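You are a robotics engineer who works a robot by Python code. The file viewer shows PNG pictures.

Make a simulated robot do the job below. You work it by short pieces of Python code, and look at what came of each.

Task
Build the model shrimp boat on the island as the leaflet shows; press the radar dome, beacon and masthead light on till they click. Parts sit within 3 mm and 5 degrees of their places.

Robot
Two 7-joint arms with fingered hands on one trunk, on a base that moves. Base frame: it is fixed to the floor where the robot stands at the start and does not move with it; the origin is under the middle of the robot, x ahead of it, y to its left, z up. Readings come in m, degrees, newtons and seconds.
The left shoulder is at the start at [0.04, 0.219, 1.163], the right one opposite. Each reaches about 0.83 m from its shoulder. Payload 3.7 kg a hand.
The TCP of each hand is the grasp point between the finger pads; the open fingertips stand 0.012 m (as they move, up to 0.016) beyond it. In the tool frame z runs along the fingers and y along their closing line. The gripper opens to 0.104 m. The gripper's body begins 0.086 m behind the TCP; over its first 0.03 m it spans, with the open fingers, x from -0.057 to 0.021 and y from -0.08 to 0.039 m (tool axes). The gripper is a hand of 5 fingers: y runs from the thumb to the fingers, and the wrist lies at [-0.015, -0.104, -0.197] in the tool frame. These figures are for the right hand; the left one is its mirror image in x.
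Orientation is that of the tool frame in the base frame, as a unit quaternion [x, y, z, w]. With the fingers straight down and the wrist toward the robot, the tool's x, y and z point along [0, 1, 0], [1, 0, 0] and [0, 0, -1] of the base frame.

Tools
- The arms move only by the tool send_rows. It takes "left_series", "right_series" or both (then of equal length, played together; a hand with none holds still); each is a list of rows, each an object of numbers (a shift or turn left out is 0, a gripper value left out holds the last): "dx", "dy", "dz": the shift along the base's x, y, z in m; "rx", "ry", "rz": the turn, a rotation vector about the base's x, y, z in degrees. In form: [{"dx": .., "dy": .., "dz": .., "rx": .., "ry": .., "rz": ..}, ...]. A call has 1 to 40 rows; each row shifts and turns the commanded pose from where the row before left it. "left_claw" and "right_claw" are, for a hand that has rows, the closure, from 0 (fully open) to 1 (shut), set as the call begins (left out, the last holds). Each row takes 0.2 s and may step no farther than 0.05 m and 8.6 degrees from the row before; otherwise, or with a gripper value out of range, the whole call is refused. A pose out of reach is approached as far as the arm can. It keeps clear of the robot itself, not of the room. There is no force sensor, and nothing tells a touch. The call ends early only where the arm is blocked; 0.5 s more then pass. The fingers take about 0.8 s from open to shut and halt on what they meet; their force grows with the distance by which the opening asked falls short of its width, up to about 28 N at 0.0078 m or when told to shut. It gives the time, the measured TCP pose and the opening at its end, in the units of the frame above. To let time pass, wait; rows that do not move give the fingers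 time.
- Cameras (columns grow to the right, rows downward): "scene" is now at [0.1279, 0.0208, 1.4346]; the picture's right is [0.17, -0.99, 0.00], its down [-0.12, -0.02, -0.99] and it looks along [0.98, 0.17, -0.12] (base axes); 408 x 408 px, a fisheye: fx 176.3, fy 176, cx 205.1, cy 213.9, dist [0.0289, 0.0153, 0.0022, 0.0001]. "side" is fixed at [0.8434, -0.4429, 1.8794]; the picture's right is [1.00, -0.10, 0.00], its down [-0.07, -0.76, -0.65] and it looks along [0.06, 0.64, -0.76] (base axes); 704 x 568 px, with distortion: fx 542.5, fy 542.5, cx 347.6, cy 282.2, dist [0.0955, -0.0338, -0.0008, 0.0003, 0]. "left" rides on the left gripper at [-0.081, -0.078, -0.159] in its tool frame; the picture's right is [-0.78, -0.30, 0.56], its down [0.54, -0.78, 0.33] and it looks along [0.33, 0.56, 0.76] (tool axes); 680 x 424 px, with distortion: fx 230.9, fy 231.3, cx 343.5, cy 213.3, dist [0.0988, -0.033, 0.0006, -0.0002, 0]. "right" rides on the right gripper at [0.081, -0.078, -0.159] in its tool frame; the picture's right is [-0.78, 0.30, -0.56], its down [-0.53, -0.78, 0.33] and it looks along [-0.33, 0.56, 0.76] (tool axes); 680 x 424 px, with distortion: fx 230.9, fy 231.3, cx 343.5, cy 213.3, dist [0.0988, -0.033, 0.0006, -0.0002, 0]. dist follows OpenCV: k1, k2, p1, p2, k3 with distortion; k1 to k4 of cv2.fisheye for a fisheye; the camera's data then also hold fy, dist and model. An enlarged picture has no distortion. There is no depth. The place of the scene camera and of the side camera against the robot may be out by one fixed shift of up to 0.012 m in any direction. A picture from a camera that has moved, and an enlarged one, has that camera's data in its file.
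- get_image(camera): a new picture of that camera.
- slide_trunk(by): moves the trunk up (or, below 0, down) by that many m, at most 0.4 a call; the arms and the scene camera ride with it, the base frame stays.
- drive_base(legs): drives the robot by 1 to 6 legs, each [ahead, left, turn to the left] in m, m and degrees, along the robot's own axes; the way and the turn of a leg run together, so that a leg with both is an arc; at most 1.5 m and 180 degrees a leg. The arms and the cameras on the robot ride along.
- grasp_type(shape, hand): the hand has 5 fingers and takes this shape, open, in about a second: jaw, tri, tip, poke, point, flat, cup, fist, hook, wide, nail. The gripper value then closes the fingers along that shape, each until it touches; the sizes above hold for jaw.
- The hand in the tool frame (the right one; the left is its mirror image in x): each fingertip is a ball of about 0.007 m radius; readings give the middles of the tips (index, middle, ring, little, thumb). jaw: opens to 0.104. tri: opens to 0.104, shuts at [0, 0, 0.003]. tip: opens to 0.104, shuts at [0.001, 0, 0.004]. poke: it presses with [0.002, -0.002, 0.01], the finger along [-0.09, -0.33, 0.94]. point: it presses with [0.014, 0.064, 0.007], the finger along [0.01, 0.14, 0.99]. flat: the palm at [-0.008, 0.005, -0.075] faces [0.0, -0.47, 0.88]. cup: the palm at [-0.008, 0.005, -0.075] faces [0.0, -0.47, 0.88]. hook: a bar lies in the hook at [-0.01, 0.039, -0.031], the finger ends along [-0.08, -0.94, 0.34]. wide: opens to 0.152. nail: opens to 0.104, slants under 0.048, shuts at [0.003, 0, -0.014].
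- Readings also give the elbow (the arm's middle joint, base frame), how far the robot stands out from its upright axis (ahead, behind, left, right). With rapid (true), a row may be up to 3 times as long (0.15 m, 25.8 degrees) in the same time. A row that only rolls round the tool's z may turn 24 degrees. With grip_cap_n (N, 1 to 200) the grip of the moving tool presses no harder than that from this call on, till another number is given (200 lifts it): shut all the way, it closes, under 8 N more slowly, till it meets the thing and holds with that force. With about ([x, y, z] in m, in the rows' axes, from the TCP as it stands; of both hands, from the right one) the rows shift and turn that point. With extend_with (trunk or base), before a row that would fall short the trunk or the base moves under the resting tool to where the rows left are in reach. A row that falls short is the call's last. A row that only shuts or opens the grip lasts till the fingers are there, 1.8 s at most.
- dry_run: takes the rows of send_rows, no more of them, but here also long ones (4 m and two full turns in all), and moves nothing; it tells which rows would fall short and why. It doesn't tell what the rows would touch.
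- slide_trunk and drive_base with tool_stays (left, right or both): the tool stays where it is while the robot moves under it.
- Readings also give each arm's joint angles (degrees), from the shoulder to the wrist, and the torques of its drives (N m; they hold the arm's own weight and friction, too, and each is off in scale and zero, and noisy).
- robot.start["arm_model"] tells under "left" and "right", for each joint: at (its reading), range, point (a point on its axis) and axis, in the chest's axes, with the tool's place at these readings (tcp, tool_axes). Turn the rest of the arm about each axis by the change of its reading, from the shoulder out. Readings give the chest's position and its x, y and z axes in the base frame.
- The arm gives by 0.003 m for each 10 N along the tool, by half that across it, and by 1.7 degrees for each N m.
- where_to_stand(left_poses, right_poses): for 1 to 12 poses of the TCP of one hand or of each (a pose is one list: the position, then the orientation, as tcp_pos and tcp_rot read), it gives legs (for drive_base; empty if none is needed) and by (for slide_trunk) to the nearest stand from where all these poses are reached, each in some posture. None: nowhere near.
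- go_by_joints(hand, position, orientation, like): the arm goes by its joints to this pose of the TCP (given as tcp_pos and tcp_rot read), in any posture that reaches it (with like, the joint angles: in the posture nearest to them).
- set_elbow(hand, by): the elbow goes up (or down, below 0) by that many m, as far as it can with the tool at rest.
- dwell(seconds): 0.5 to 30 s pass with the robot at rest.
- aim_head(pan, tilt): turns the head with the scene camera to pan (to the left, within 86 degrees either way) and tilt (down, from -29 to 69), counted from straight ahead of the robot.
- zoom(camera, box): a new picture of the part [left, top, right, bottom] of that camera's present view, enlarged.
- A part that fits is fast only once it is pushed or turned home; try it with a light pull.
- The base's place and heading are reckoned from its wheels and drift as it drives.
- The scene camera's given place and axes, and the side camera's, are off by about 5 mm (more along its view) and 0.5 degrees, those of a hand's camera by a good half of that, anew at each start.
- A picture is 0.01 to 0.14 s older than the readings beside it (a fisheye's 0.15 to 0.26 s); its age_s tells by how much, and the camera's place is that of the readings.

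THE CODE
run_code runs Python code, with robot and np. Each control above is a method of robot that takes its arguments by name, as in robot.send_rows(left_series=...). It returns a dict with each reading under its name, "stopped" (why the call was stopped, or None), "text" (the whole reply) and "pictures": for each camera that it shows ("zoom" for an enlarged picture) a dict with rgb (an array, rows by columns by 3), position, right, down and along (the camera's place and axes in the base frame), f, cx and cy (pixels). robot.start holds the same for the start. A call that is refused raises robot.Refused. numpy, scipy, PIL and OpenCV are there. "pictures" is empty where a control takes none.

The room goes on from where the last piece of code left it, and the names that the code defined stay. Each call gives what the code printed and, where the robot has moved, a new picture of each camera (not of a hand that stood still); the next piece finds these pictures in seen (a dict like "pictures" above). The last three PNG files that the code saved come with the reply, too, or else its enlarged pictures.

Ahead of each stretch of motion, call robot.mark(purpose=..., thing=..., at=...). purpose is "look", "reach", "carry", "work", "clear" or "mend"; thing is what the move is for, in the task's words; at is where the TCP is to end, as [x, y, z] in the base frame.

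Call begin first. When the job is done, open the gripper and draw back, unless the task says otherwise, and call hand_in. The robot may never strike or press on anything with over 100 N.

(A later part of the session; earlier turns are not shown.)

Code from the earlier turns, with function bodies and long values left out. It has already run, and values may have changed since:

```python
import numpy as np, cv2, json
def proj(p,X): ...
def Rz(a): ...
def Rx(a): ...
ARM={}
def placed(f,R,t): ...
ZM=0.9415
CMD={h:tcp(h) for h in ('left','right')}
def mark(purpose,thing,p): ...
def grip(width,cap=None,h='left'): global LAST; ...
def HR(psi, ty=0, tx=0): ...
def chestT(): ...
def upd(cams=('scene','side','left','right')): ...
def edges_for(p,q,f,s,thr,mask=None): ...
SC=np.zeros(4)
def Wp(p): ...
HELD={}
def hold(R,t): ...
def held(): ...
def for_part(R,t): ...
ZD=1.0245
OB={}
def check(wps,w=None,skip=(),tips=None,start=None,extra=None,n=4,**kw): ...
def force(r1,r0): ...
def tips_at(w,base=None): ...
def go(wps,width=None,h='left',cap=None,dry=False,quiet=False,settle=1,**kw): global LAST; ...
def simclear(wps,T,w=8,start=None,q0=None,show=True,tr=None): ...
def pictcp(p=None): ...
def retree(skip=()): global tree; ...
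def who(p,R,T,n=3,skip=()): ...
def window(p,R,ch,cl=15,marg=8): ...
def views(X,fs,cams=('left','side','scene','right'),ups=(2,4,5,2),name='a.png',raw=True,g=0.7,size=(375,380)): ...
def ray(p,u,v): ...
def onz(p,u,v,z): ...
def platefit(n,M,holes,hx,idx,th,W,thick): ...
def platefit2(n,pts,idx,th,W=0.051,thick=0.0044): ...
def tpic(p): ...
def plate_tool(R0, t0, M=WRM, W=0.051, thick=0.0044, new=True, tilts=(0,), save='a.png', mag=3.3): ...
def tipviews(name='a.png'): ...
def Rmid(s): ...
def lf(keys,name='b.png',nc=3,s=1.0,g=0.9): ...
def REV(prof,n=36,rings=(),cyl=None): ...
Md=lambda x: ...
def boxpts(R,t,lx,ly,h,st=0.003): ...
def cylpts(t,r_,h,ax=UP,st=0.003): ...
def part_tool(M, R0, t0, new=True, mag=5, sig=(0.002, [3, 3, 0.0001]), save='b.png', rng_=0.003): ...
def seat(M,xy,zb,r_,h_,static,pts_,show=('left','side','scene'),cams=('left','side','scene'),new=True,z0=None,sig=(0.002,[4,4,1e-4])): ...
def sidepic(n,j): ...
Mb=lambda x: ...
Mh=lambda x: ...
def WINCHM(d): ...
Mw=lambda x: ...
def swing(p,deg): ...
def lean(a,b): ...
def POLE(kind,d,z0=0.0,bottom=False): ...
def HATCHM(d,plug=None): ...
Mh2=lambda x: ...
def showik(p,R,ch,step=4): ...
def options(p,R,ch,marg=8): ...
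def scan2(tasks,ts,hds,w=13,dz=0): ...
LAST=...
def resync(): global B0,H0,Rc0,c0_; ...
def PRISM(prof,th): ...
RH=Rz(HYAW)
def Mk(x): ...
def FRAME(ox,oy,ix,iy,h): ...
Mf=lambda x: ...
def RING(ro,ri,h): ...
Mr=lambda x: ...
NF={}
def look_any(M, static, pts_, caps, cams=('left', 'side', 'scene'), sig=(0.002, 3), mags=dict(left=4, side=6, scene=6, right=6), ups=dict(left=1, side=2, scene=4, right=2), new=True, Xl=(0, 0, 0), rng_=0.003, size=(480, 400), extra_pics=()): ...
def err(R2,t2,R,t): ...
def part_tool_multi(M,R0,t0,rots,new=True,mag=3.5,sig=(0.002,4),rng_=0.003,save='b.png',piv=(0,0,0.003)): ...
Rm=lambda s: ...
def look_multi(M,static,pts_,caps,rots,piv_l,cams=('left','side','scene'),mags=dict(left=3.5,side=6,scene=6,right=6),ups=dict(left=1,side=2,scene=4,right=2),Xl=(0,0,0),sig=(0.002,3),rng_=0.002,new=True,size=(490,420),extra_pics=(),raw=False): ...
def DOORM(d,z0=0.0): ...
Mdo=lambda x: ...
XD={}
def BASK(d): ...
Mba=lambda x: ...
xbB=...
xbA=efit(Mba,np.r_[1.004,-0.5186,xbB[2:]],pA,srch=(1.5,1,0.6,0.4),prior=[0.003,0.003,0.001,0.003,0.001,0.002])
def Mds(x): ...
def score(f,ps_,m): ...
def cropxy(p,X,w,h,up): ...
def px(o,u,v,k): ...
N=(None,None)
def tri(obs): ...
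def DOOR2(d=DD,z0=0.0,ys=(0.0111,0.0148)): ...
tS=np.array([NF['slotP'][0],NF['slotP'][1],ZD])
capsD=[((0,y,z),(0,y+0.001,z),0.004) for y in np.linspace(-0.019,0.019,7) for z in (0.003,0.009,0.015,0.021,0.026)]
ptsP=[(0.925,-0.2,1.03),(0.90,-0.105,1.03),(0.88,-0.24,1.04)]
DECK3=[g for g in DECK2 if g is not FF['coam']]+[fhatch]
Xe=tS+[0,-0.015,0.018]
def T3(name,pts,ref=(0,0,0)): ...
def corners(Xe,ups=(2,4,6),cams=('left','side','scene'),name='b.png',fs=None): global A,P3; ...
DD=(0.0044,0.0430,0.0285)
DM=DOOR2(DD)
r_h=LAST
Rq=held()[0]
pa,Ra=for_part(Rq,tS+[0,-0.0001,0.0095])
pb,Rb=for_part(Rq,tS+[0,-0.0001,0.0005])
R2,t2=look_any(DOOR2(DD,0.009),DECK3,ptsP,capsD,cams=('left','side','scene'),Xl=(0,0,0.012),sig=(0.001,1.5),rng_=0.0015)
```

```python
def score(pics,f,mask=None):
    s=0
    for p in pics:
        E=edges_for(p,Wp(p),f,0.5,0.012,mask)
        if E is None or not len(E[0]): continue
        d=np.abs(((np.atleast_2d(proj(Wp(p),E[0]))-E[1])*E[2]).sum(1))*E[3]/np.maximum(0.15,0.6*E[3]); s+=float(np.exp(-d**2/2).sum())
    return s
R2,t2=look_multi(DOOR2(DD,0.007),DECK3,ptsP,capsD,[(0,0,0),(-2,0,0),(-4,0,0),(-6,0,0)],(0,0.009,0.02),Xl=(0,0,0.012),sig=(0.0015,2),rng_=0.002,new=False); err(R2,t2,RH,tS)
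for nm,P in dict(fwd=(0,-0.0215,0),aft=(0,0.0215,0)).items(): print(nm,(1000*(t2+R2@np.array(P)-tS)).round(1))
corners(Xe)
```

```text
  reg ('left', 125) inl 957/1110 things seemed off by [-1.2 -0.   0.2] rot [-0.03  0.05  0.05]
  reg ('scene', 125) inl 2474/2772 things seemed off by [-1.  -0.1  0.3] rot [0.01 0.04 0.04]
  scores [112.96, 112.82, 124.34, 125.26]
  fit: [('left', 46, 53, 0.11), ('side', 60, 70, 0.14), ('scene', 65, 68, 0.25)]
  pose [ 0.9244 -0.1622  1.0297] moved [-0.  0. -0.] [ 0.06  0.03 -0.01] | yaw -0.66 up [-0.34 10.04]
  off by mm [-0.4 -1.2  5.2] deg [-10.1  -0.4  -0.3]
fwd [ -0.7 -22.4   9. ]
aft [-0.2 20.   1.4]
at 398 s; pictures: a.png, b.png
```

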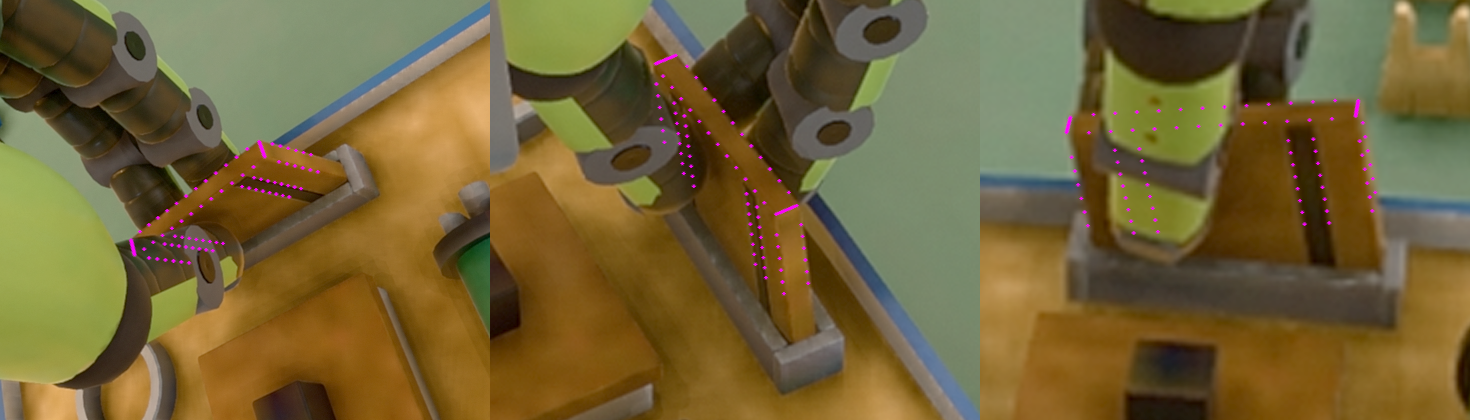

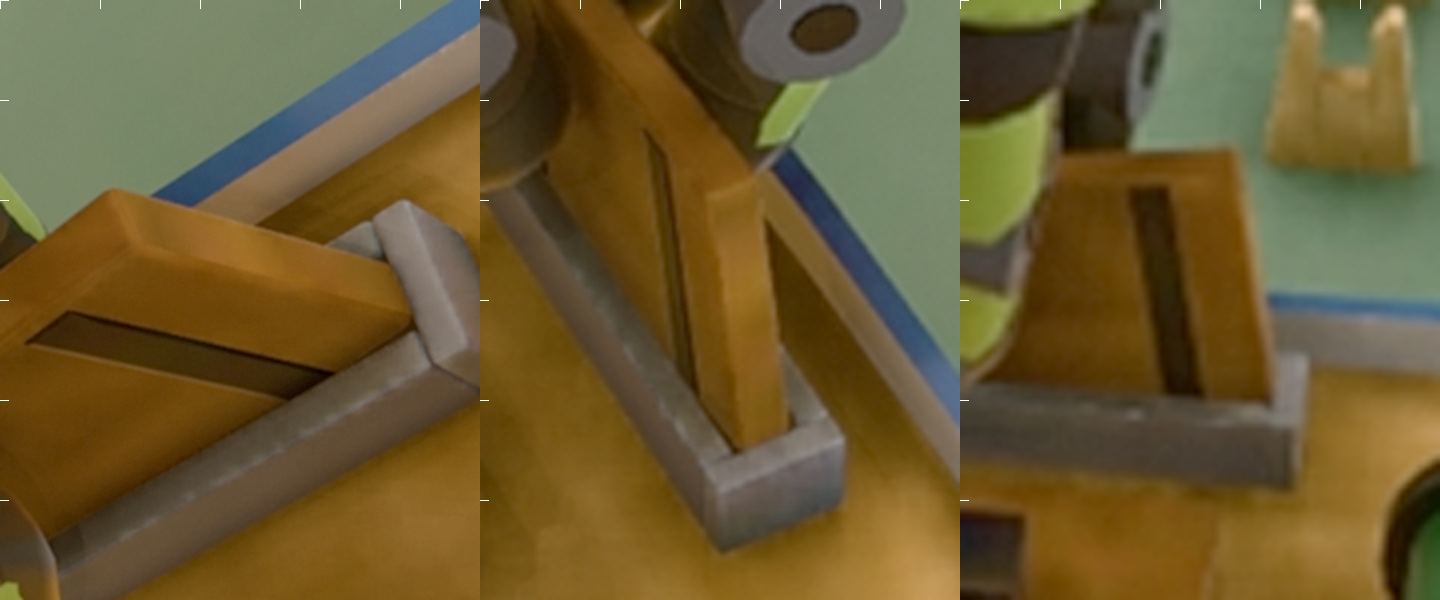

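```python
hold(R2,t2); r_h=LAST
def doorpose(tS_,At,Az,tilt,n=-0.0001):
    R=Rx(-tilt)@RH; Apt=tS_+[n,At,Az]; return for_part(R,Apt-R@np.array([0,0.0215,0]))
wps=[doorpose(tS,0.0213,0.0020,9.0)+(0.002,),doorpose(tS,0.0217,0.0012,4.0)+(0.002,),doorpose(tS,0.0217,0.0005,0.0)+(0.002,)]
print([np.round(1000*(w_[0]-CMD['left'][0]),1) for w_ in wps]); T=np.array(LAST['left_fingertips']); print(who(wps[-1][0],wps[-1][1],T,4)); simclear(wps,T,w=3)
if go(wps,dry=True,w=3):
    mark('mend','trawl door',wps[-1][0]); go(wps,w=3,settle=2); force(LAST,r_h)
    R2,t2=look_multi(DOOR2(DD,0.009),DECK3,ptsP,capsD,[(0,0,0),(-3,0,0),(-6,0,0),(-9,0,0)],(0,0.009,0.02),Xl=(0,0,0.012),sig=(0.0015,2),rng_=0.002); err(R2,t2,RH,tS)
```

```text
[array([0.3, 0.8, 0.4]), array([ 0.3, -1.1, -1.5]), array([ 0.3, -3. , -3.2])]
[(4, 'rim', 1), (5, 'slotP', 1), (10, 'hatch', 11), (13, 'coam', 11)]
6 rows (hand,caps,forearm,table,joint): [(9, 1, 93, 193, 12), (8, 1, 89, 193, 13), (7, 1, 84, 193, 13), (5, 1, 78, 191, 14), (4, 1, 74, 190, 14), (4, 1, 72, 190, 14)]
  end q [74, 96, -72, 129, 52, -97, 78] elbow [0.76  0.106 1.236] wrist [ 0.811 -0.183  1.24 ]
6 every row is in reach
t 400.1 stopped None | tcp [ 0.9223 -0.1559  1.0495] err mm [-2.8 -1.5 -1. ] deg [0.17 0.14 0.22] | w 0.0007 | q [74, 96, -71, 129, 52, -97, 78] elbow [0.76  0.101 1.233] chest z 1.2152
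  dtorque [ 1.34  0.98 -0.21  0.11  0.1  -0.05  0.04] force on hand ~ [ 1.5 -1.5 -2.9]
  reg ('left', 126) inl 955/1100 things seemed off by [ 0.1  0.7 -0.2] rot [ 0.07 -0.03 -0.02]
  reg ('scene', 126) inl 2470/2764 things seemed off by [-0.9 -0.2  0.3] rot [-0.    0.06  0.03]
  scores [63.59, 82.89, 97.33, 99.75]
  fit: [('left', 38, 42, 0.08), ('side', 38, 46, 0.1), ('scene', 50, 60, 0.26)]
  pose [ 0.9239 -0.1631  1.0241] moved [-0.1 -0.1 -0.3] [ 0.08  0.28 -0.08] | yaw 1.27 up [-0.48 11.86]
  off by mm [-1.  -2.  -0.4] deg [-12.   -0.3   1.6]
at 400 s; pictures: scene, left, side, a.png
```

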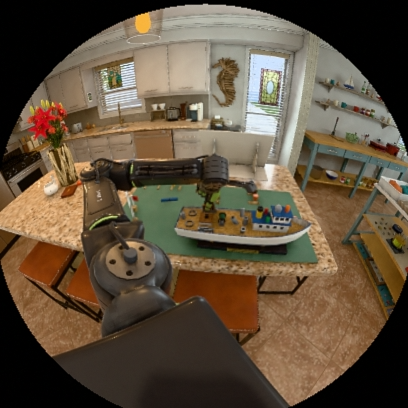

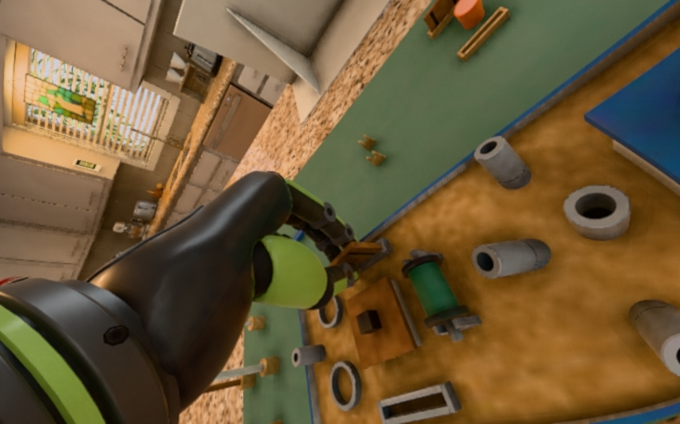

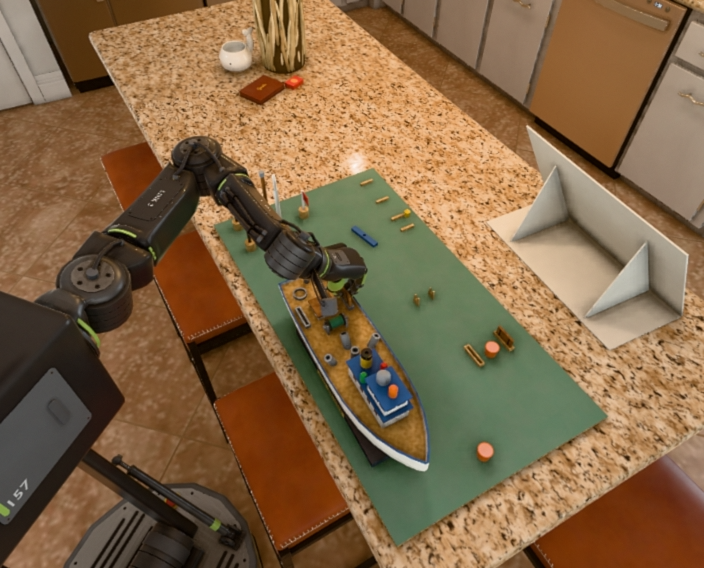

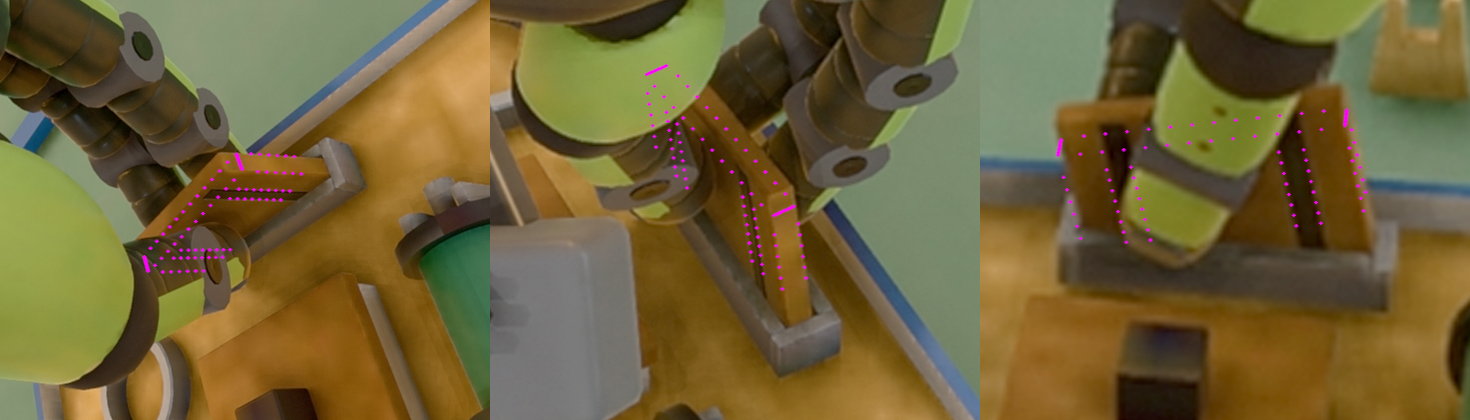

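```python
R_=Rx(-11)@RH; hold(R_,tS+[-0.0003,-0.0012,0.0043])
R2,t2=look_multi(DOOR2(DD,0.007),DECK3,ptsP,capsD,[(0,0,0),(-1,0,0),(1,0,0)],(0,0.009,0.02),Xl=(0,0,0.012),sig=(0.001,1.5),rng_=0.001,new=False,raw=True); err(R2,t2,RH,tS)
for nm,P in dict(fwd=(0,-0.0215,0),aft=(0,0.0215,0)).items(): print(nm,(1000*(t2+R2@np.array(P)-tS)).round(1))
pc,Rc_=pictcp(); Tt=np.array(LAST['left_fingertips'])*(1+SC[0]); print('tips in door',[(1000*R2.T@(pc+Rc_@P-t2)).round(1).tolist() for P in Tt[[0,1,4]]]); print(np.degrees(ARM['left']['lim']).round())
corners(Xe)
```

```text
reg ('left', 126) inl 919/1083 things seemed off by [ 0.1  0.7 -0.2] rot [ 0.06 -0.02 -0.02]
  reg ('scene', 126) inl 2477/2762 things seemed off by [-0.8 -0.2  0.2] rot [0.01 0.05 0.04]
  scores [114.66, 114.76, 110.54]
  fit: [('left', 47, 55, 0.13), ('side', 49, 55, 0.1), ('scene', 53, 60, 0.28)]
  pose [ 0.9242 -0.1623  1.0293] moved [0. 0. 0.] [ 0.05 -0.1   0.  ] | yaw -0.47 up [-0.73 11.4 ]
  off by mm [-0.7 -1.2  4.8] deg [-11.5  -0.8  -0.2]
fwd [ -0.9 -22.3   9. ]
aft [-0.5 19.8  0.5]
tips in door [[8.1, -4.3, 14.0], [7.8, 12.1, 21.1], [-8.2, 4.1, 17.9]]
[[ -66.  170.]
 [ -23.  147.]
 [-147.  147.]
 [   2.  144.]
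 [-164.  164.]
 [-115.  115.]
 [-172.  172.]]
at 400 s; pictures: a.png, b.png
```

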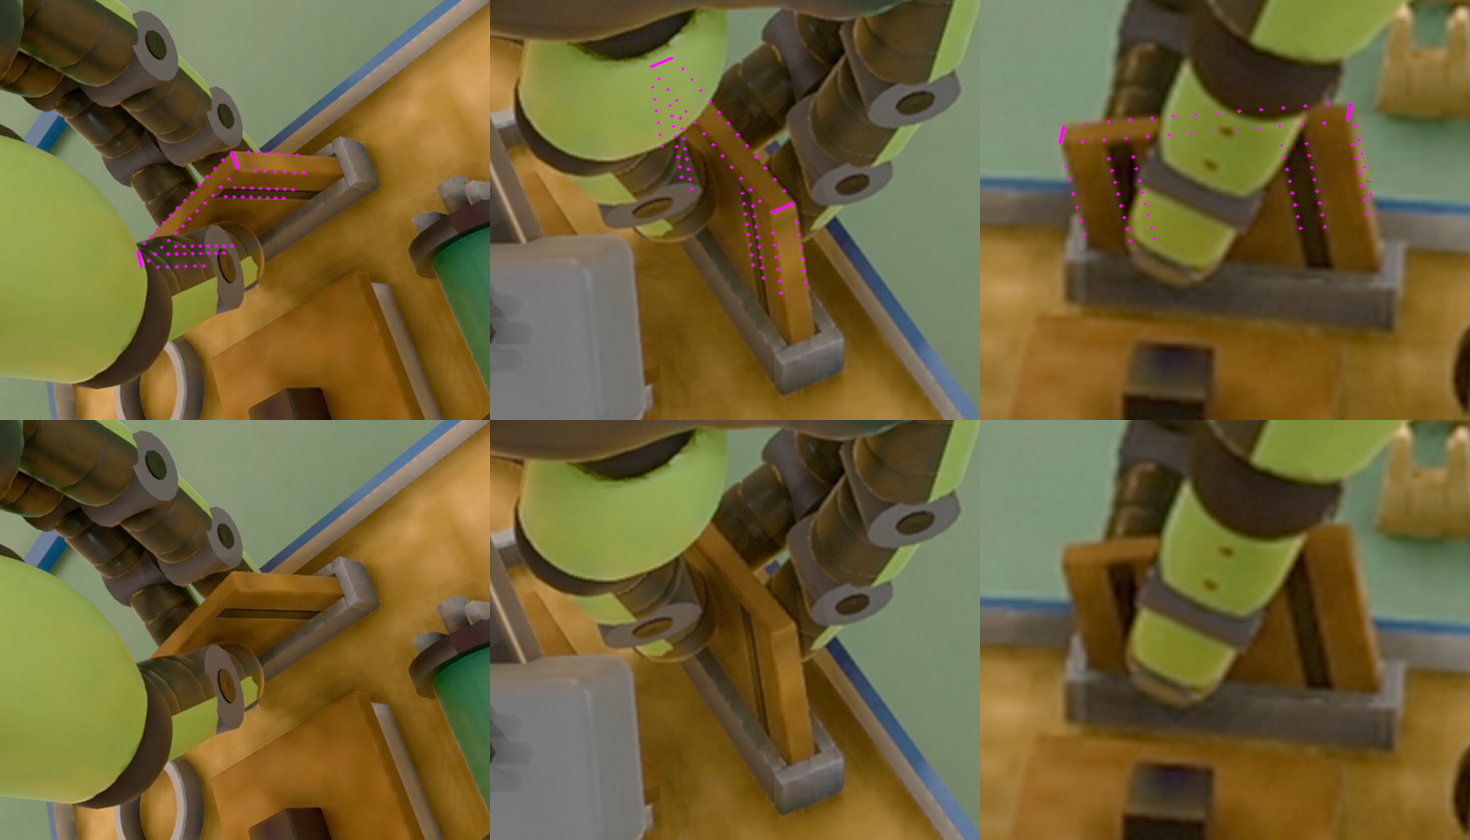

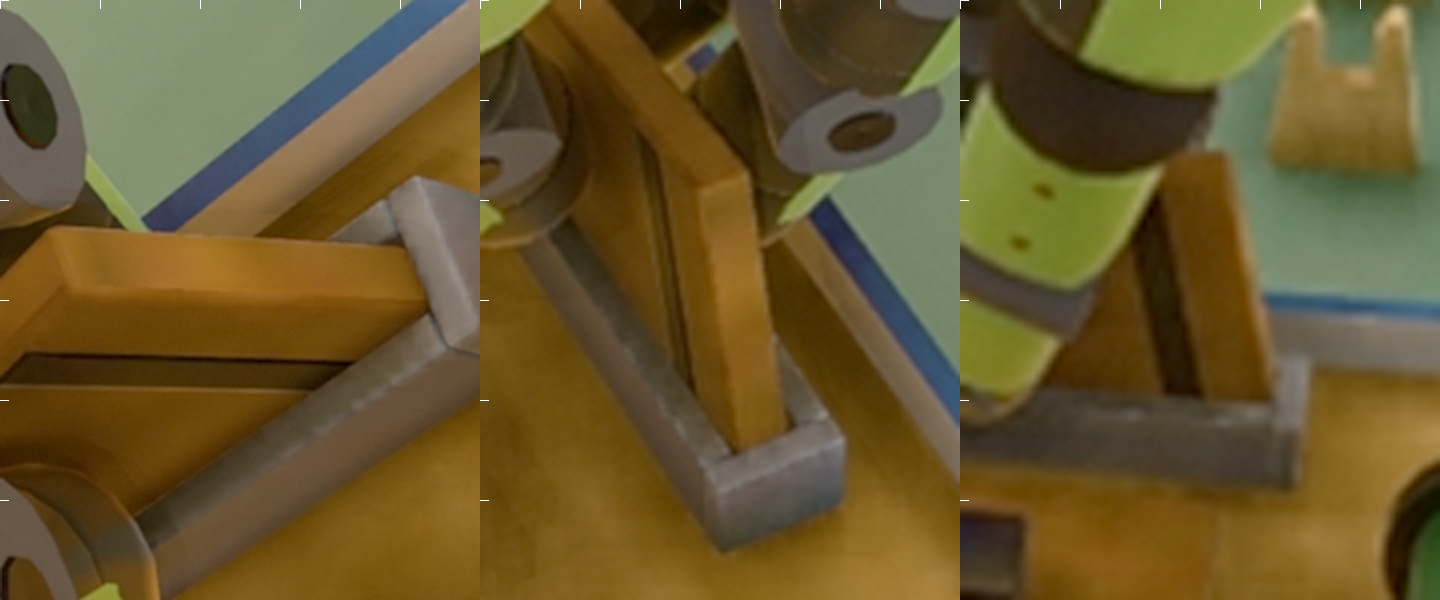

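```python
grip(0.011)
R2,t2=look_multi(DOOR2(DD,0.009),DECK3,ptsP,capsD,[(0,0,0),(4,0,0),(8,0,0),(11.4,0,0)],(0,0.0215,0.0),Xl=(0,0,0.012),sig=(0.001,1.5),rng_=0.001,raw=True); err(R2,t2,RH,tS)
```

```text
t 401.4 stopped None | tcp [ 0.9229 -0.1571  1.0488] err mm [-2.2 -2.7 -1.7] deg [0.08 0.09 0.05] | w 0.0121 | q [74, 96, -71, 129, 52, -97, 78] elbow [0.76  0.101 1.233] chest z 1.2152
tips [[-0.009, 0.013, 0.003], [0.008, 0.0121, 0.0045], [0.0244, -0.0072, -0.0584], [0.0368, -0.0078, -0.0659], [-0.0002, -0.0142, 0.0033]]
  reg ('left', 127) inl 956/1083 things seemed off by [ 0.  -0.2 -0.6] rot [-0.14  0.01  0.05]
  reg ('scene', 127) inl 2484/2780 things seemed off by [-1.1 -0.3  0.3] rot [0.01 0.06 0.04]
  scores [70.95, 83.24, 135.34, 132.96]
  fit: [('left', 46, 61, 0.12), ('side', 59, 62, 0.09), ('scene', 71, 75, 0.24)]
  pose [ 0.9245 -0.1608  1.0251] moved [ 0.  0. -0.] [0.02 0.01 0.02] | yaw -0.91 up [0.78 0.71]
  off by mm [-0.4  0.2  0.6] deg [-0.7  0.8 -0.5]
at 401 s; pictures: scene, left, side, a.png
```

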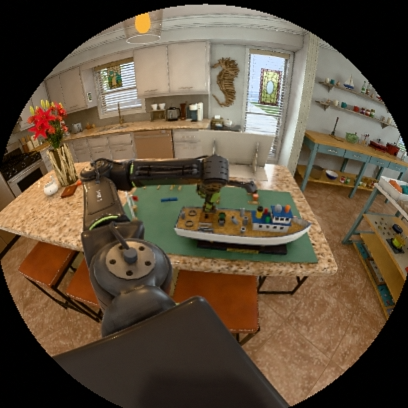

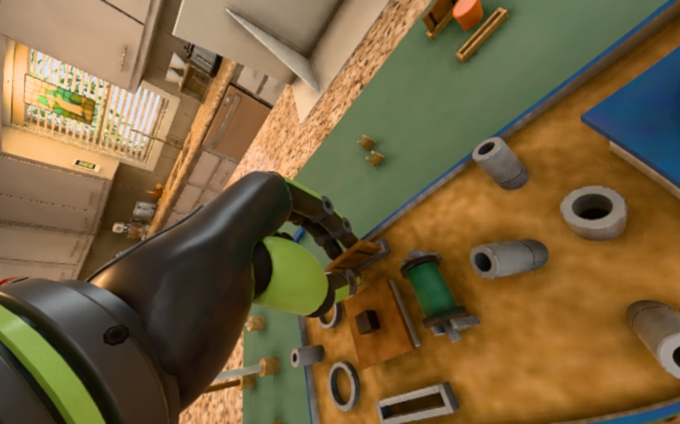

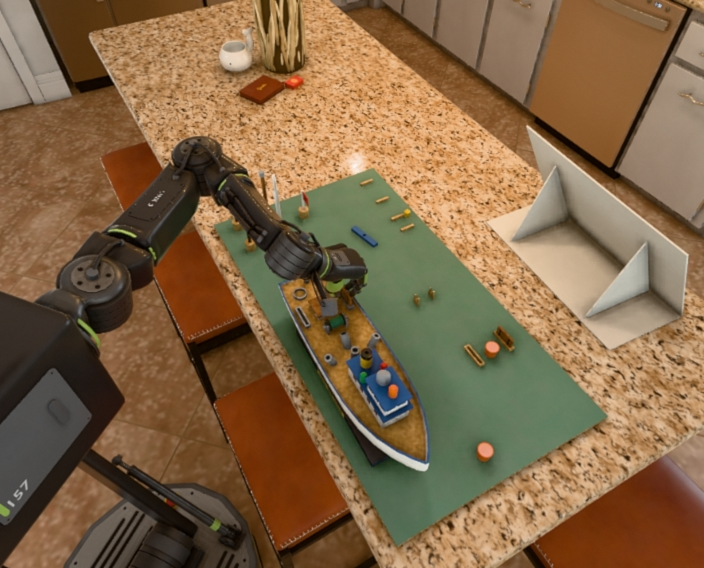

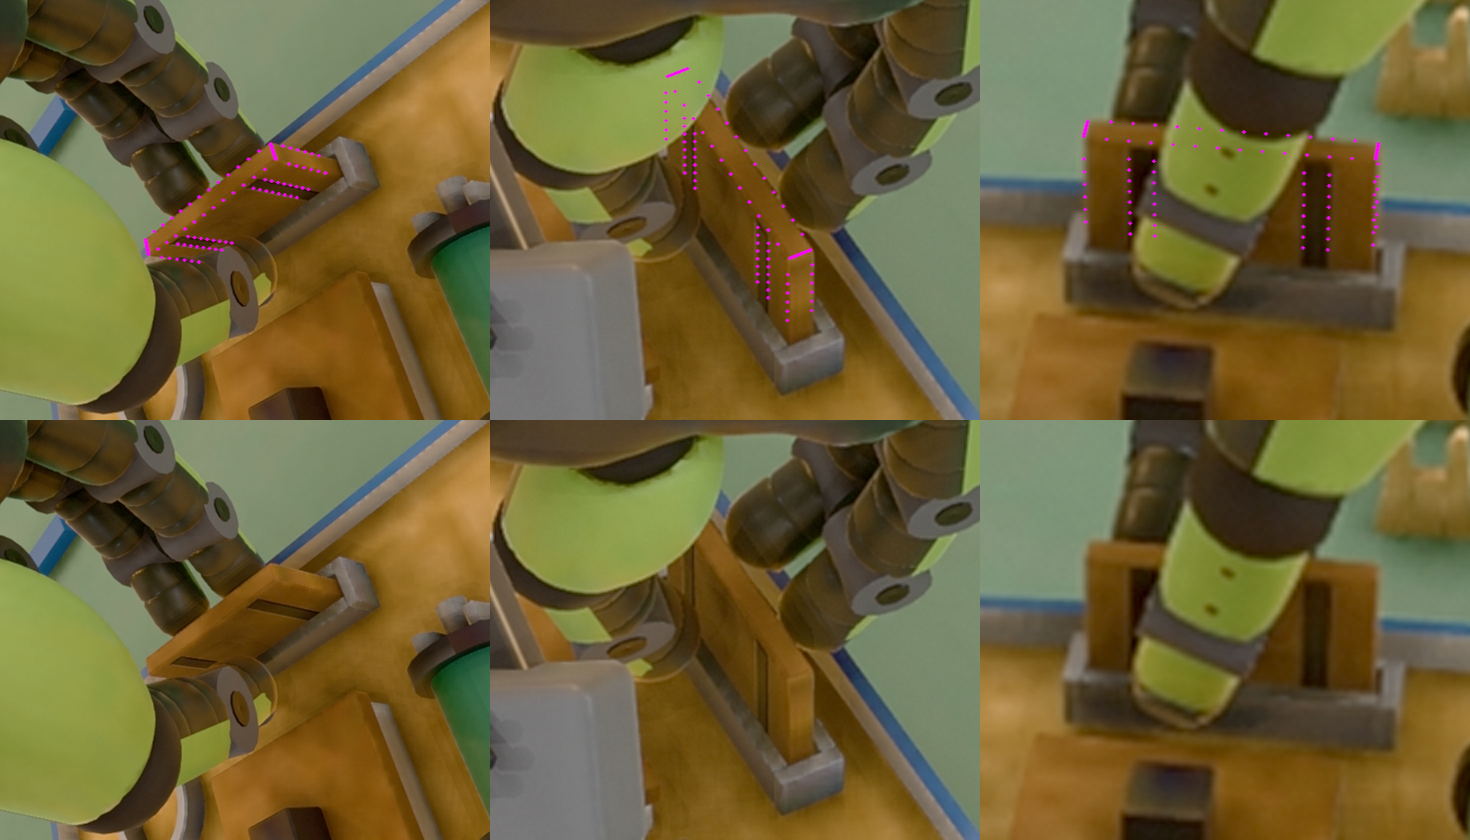

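```python
DD=(0.0044,0.0431,0.029); DM=DOOR2(DD)
OB['doorP']=boxpts(RH,tS,DD[0],DD[1],DD[2]); fdoorP=placed(DOOR2(DD,0.009),RH,tS); DECK3=DECK3+[fdoorP]
d2=XD['door2']; td2=np.array([d2[0]-0.002,d2[1],ZM]); OB['door2']=boxpts(Rz(0.7),td2,*DD); OB['door2_stand']=boxpts(Rz(0.7),td2,0.0116,0.051,0.0076); OB['door1_stand']=boxpts(Rz(0.5),np.array([1.1124,-0.348,ZM]),0.0116,0.051,0.0076); retree()
def baspts(t): return np.vstack([cylpts(t,0.0108,0.008),cylpts(t+[0,0,0.013],0.012,0.001),cylpts(t+[0,0,0.018],0.0128,0.001),cylpts(t+[0,0,0.0216],0.0133,0.001)])
TT=np.array([[-0.0087,0.0169,0.0036],[0.0084,0.0171,0.0042],[0.0247,-0.0062,-0.0571],[0.0372,-0.0071,-0.0645],[0,-0.0174,0.0033]])
ch=chestT(); gp=np.array([0,0.0012,0.0035])
tA=np.array([xbA[0],xbA[1],ZM]); tB=np.array([xbB[0],xbB[1],ZM]); tRS=np.array([*NF['ringS'][:2],ZD]); tRP=np.array([*NF['ringP'][:2],ZD])
for nm,t_,sk,pss in (('A',tA,('basA',),(-70,-55,-40,-25)),('B',tB,('basB',),(-60,-45,-30,-15,0))):
    for psi in pss:
        R=HR(psi); p=t_+[0,0,0.0155]-R@gp; print(nm,psi,len(window(p,R,ch))*3,who(p,R,tips_at(0.031,TT),3,skip=sk))
for nm,t_,to in (('S',tRS,tRP),('P',tRP,tRS)):
    OB['tmp']=baspts(to)
    for psi in (-120,-105,-90,-75,-60,-45,-30):
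        R=HR(psi); p=t_+[0,0,0.0155]-R@gp; print(nm,psi,len(window(p,R,ch))*3,who(p,R,tips_at(0.029,TT),5,skip=('deck',)))
    OB.pop('tmp')
```

```text
A -70 66 [(33, 'beacon', 17), (33, 'wr', 17), (40, 'wh', 17)]
A -55 51 [(37, 'wr', 16), (42, 'rim', 16), (44, 'beacon', 16)]
A -40 24 [(25, 'wr', 16), (30, 'beacon', 16), (33, 'wh', 16)]
A -25 3 [(25, 'wr', 16), (28, 'rim', 16), (30, 'beacon', 16)]
B -60 0 [(10, 'door1_stand', 11), (11, 'door2_stand', 3), (12, 'door2', 3)]
B -45 78 [(5, 'door2', 3), (6, 'door1_stand', 11), (9, 'door2_stand', 3)]
B -30 75 [(1, 'door2', 3), (3, 'door1_stand', 11), (7, 'door2_stand', 3)]
B -15 75 [(0, 'door2', 3), (2, 'door1_stand', 11), (7, 'door2_stand', 3)]
B 0 78 [(1, 'door1_stand', 11), (1, 'door2', 3), (8, 'door2_stand', 3)]
S -120 66 [(1, 'flagsock', 11), (3, 'hatch', 3), (4, 'ringS', 3), (6, 'coam', 3), (6, 'rim', 1)]
S -105 63 [(1, 'hatch', 3), (4, 'coam', 3), (4, 'ringS', 3), (6, 'flagsock', 11), (8, 'slotS', 1)]
S -90 66 [(2, 'hatch', 3), (4, 'ringS', 3), (5, 'coam', 3), (7, 'slotS', 1), (9, 'rim', 11)]
S -75 51 [(3, 'hatch', 1), (4, 'ringS', 3), (7, 'coam', 1), (9, 'slotS', 1), (10, 'rim', 11)]
S -60 33 [(1, 'hatch', 1), (4, 'ringS', 3), (5, 'coam', 1), (7, 'rim', 11), (13, 'slotS', 1)]
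S -45 0 [(2, 'hatch', 1), (4, 'rim', 11), (4, 'ringS', 3), (5, 'coam', 1), (11, 'tmp', 3)]
S -30 0 [(1, 'rim', 11), (4, 'ringS', 3), (5, 'hatch', 1), (6, 'tmp', 3), (8, 'coam', 1)]
P -120 75 [(0, 'hatch', 3), (4, 'coam', 3), (4, 'ringP', 3), (6, 'rim', 11), (13, 'slotP', 3)]
P -105 66 [(3, 'hatch', 3), (4, 'ringP', 3), (7, 'coam', 3), (8, 'slotP', 3), (10, 'doorP', 3)]
P -90 63 [(2, 'hatch', 1), (3, 'doorP', 3), (4, 'ringP', 3), (5, 'coam', 1), (6, 'slotP', 3)]
P -75 66 [(1, 'doorP', 3), (1, 'hatch', 1), (4, 'coam', 1), (4, 'ringP', 3), (5, 'flagsock', 11)]
P -60 69 [(0, 'flagsock', 11), (3, 'hatch', 1), (4, 'doorP', 1), (4, 'rim', 3), (4, 'ringP', 3)]
P -45 60 [(-2, 'flagsock', 11), (1, 'doorP', 1), (1, 'rim', 3), (4, 'ringP', 3), (7, 'slotP', 1)]
P -30 57 [(0, 'flagsock', 11), (0, 'rim', 3), (4, 'ringP', 3), (5, 'doorP', 1), (8, 'slotP', 1)]
at 401 s; pictures: none, as the robot has not moved
```

```python
p0,R0=CMD['left']; Rg=HR(-48); ph=tB+[0,0,0.0226+0.018]-Rg@gp+[0.0005,0.001,0.002]
wps=[(p0+[0,0,0.028],R0,0.015),(np.array([0.97,-0.195,1.095]),HR(-10,4)),(np.array([1.10,-0.32,1.06]),HR(-40)),(ph+[0,0,0.03],Rg),(ph,Rg,0.02)]
simclear(wps,tips_at(0.032,TT)); check(wps[1:],tips=tips_at(0.032,TT),start=(wps[0][0],R0)); check(wps[:1],tips=np.array(LAST['left_fingertips'])); go(wps,dry=True,w=8)
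```

```text
14 rows (hand,caps,forearm,table,joint): [(4, 11, 72, 193, 14), (13, 11, 72, 204, 15), (16, 11, 71, 217, 16), (23, 11, 70, 229, 22), (38, 11, 67, 233, 29), (56, 11, 67, 228, 35), (73, 11, 73, 221, 40), (95, 11, 88, 213, 45), (96, 1, 112, 205, 49), (71, 3, 109, 190, 52), (49, 3, 100, 169, 48), (29, 3, 92, 148, 39), (16, 1, 84, 134, 37), (12, 1, 81, 129, 37)]
  end q [75, 51, -65, 39, 82, -56, -15] elbow [ 0.838 -0.113  1.182] wrist [ 1.087 -0.269  1.185]
  clearances mm (pose/37,capsule): [('basB', 12, 36, 1), ('door2', 14, 36, 3), ('doorP', 19, 1, 11), ('hatch', 29, 0, 11)]
  clearances mm (pose/3,capsule): [('doorP', 3, 0, 3), ('hatch', 11, 0, 11), ('rim', 12, 0, 1), ('slotP', 14, 0, 11)]
14 every row is in reach
at 401 s; pictures: scene, side
```

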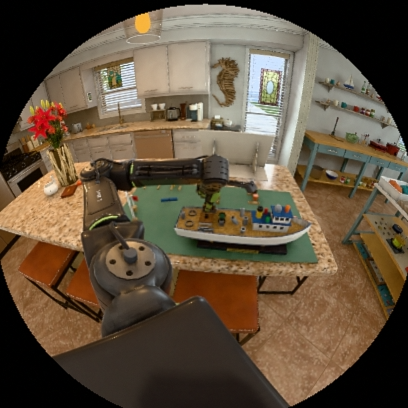

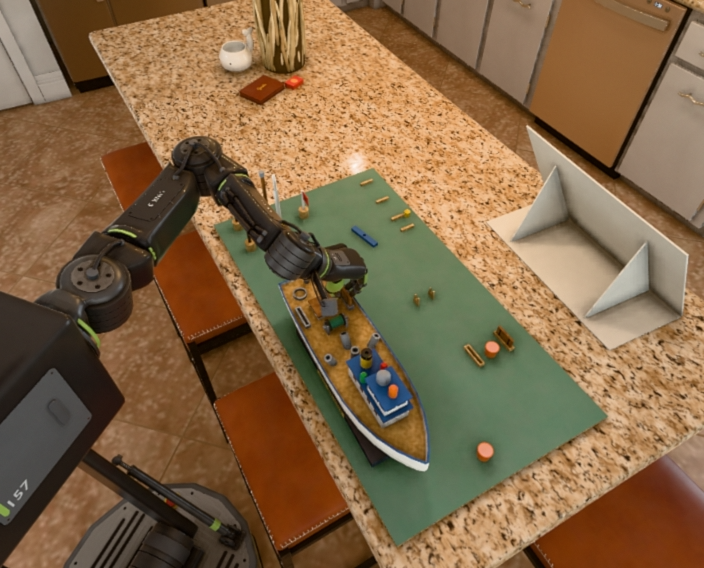

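```python
mark('clear','trawl door',wps[0][0]); go(wps[:1],settle=0,ease=False,w=8)
mark('reach','basket',ph); go(wps[1:],width=0.033,w=8,settle=2)
BM=BASK((0.0108,0.009,0.0133,0.0226))
upd(); pc,Rc_=pictcp(); R_,t_=part_tool(BM,Rc_.T,Rc_.T@(tB-pc),new=False,sig=([0.003,0.003,0.0004],[0.5,0.5,1e-4])); tb=pc+Rc_@t_; print('basket',tb,(1000*(tb-tB)).round(1),'hand-cmd',(1000*(pc-CMD['left'][0])).round(1))
ps=views(tB+[0,0,0.012],[placed(BM,np.eye(3),tb)],cams=('left','side','scene'),ups=(1,3,5),size=(490,420))
```

```text
t 402.3 stopped None | tcp [ 0.923  -0.1561  1.077 ] err mm [-2.1 -1.7 -1.4] deg [0.08 0.09 0.05] | w 0.0121 | q [76, 96, -67, 129, 55, -101, 75] elbow [0.76  0.1   1.232] chest z 1.2152
t 405.9 stopped None | tcp [ 1.1452 -0.3594  0.9867] err mm [-0.5 -3.3 -0.9] deg [ 0.39 -0.11  0.09] | w 0.0338 | q [76, 50, -63, 37, 81, -56, -16] elbow [ 0.84  -0.121  1.179] chest z 1.2161
  fit: [('left', 38, 41, 0.04)]
  pose [ 0.     -0.0011  0.045 ] moved [-0.2 -1.4 -1.1] [-0.16 -0.04 -0.  ] | yaw 42.27 up [ 0.48 -0.08]
  tips in part frame mm [[10.3, -24.6, 41.0], [22.3, -12.5, 40.6], [-16.5, 16.8, 41.8]]
basket [ 1.1449 -0.3571  0.9426] [-1.1  0.8  1.1] hand-cmd [-0.4 -2.1 -0. ]
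at 406 s; pictures: scene, left, side, b.png, a.png
```

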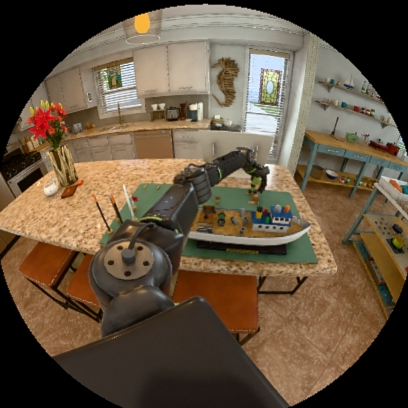

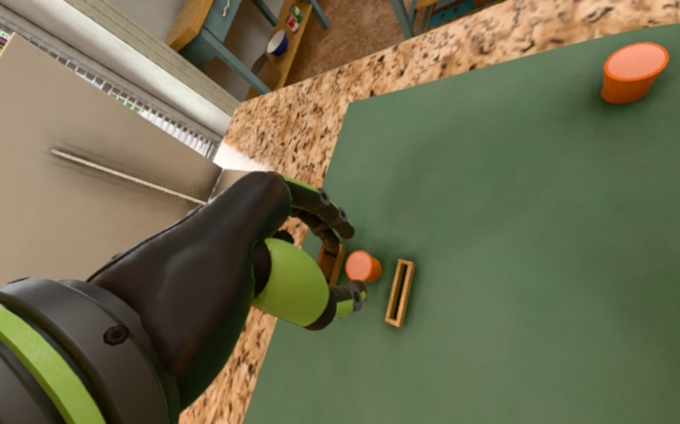

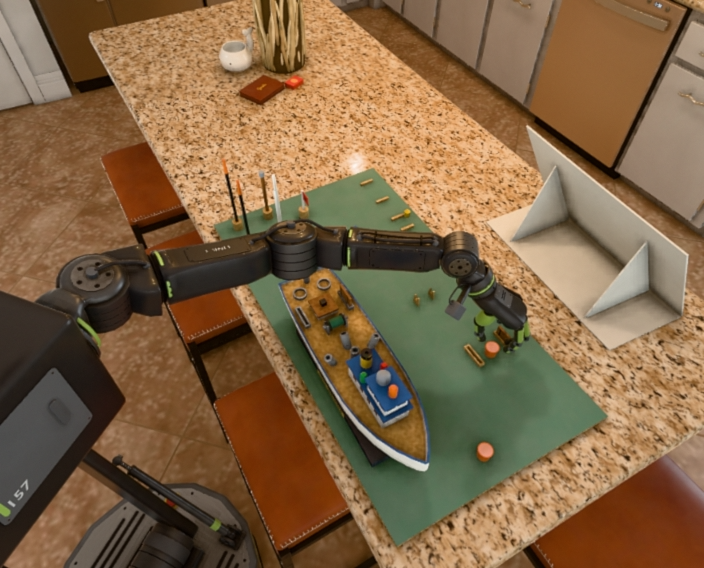

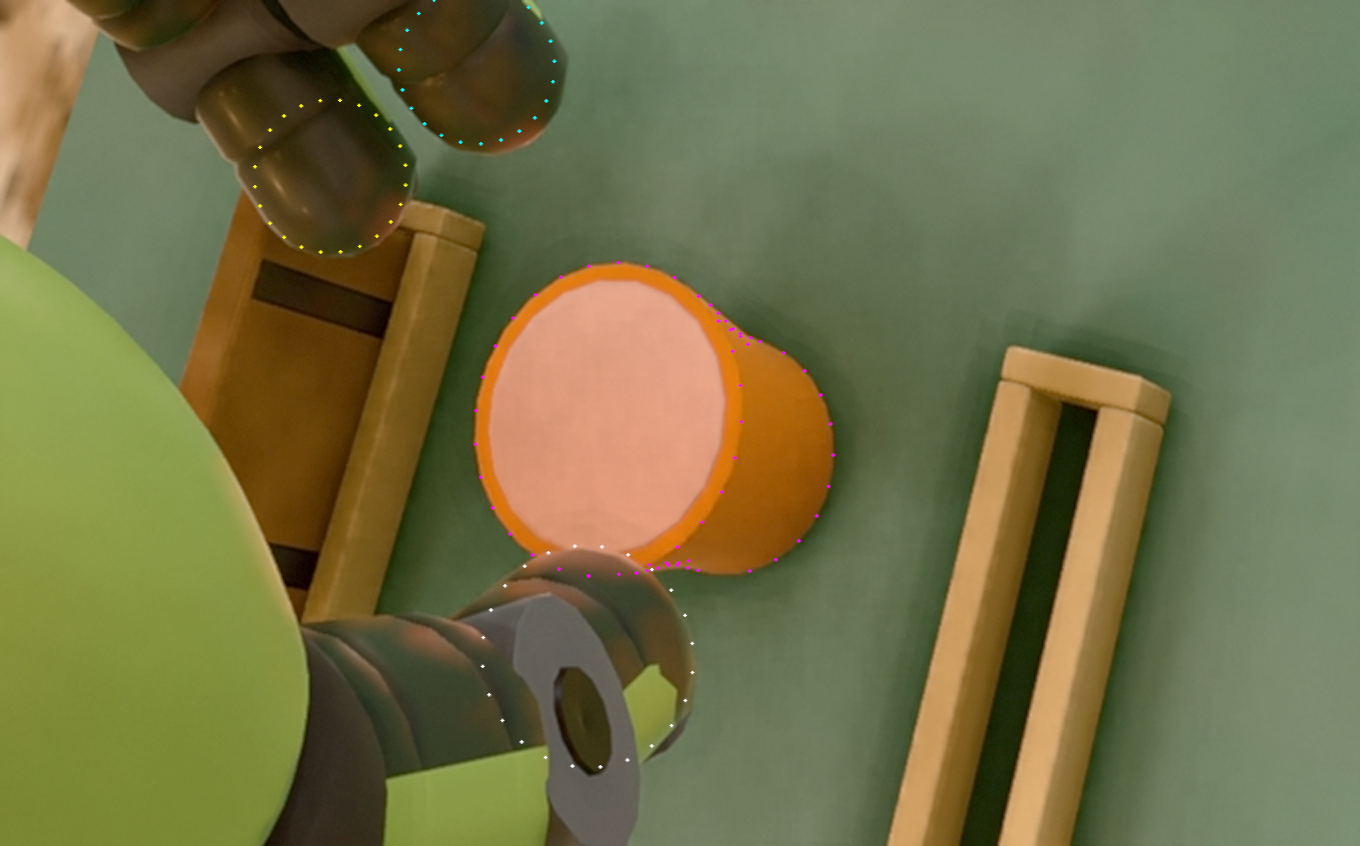

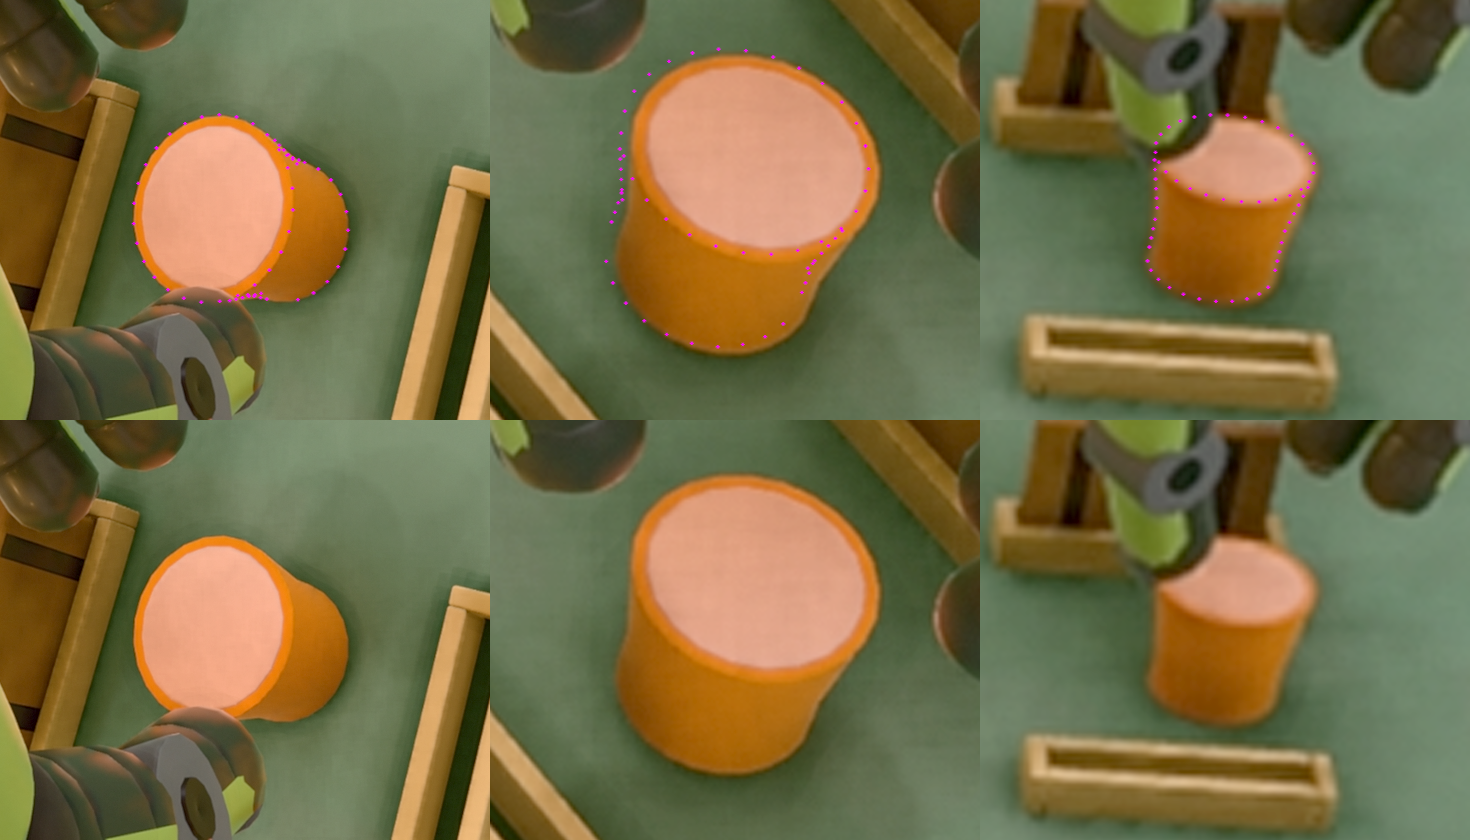

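```python
pg=CMD['left'][0]+Rg@np.array([0,-0.0017,0])+[0,0,-0.0243]
mark('reach','basket',pg); go([(pg+[0,0,0.014],Rg,0.012),(pg,Rg,0.01)]); grip(0.012,cap=3)
upd(); pc,Rc_=pictcp(); R_,t_=part_tool(BM,Rc_.T,Rc_.T@(tb-pc),new=False,sig=([0.002,0.002,0.001],[3,3,1e-4])); print('tilt',np.degrees((Rc_@R_)[:2,2]).round(1))
```

```text
t 407.0 stopped None | tcp [ 1.1431 -0.3576  0.9615] err mm [-1.4 -2.8 -1.8] deg [ 0.39 -0.11  0.09] | w 0.0338 | q [72, 50, -62, 37, 82, -53, -17] elbow [ 0.836 -0.122  1.168] chest z 1.2161
t 408.3 stopped None | tcp [ 1.1431 -0.3575  0.9616] err mm [-1.5 -2.7 -1.7] deg [ 0.39 -0.11  0.09] | w 0.0192 | q [72, 50, -62, 37, 82, -53, -16] elbow [ 0.836 -0.122  1.168] chest z 1.2161
tips [[-0.0096, 0.0147, 0.0037], [0.0082, 0.0177, 0.0037], [0.0251, -0.0071, -0.0572], [0.0368, -0.0075, -0.0637], [0.0001, -0.018, 0.0037]]
  fit: [('left', 27, 30, 0.07)]
  pose [0.0003 0.0003 0.02  ] moved [-0.3 -0.3  0.3] [-0.15 -1.61 -0.  ] | yaw 42.27 up [ 2.1  -0.23]
  tips in part frame mm [[1.9, -17.5, 15.9], [16.8, -7.9, 16.6], [-12.7, 12.8, 16.4]]
tilt [1.1 1.2]
at 408 s; pictures: scene, left, side, b.png
```

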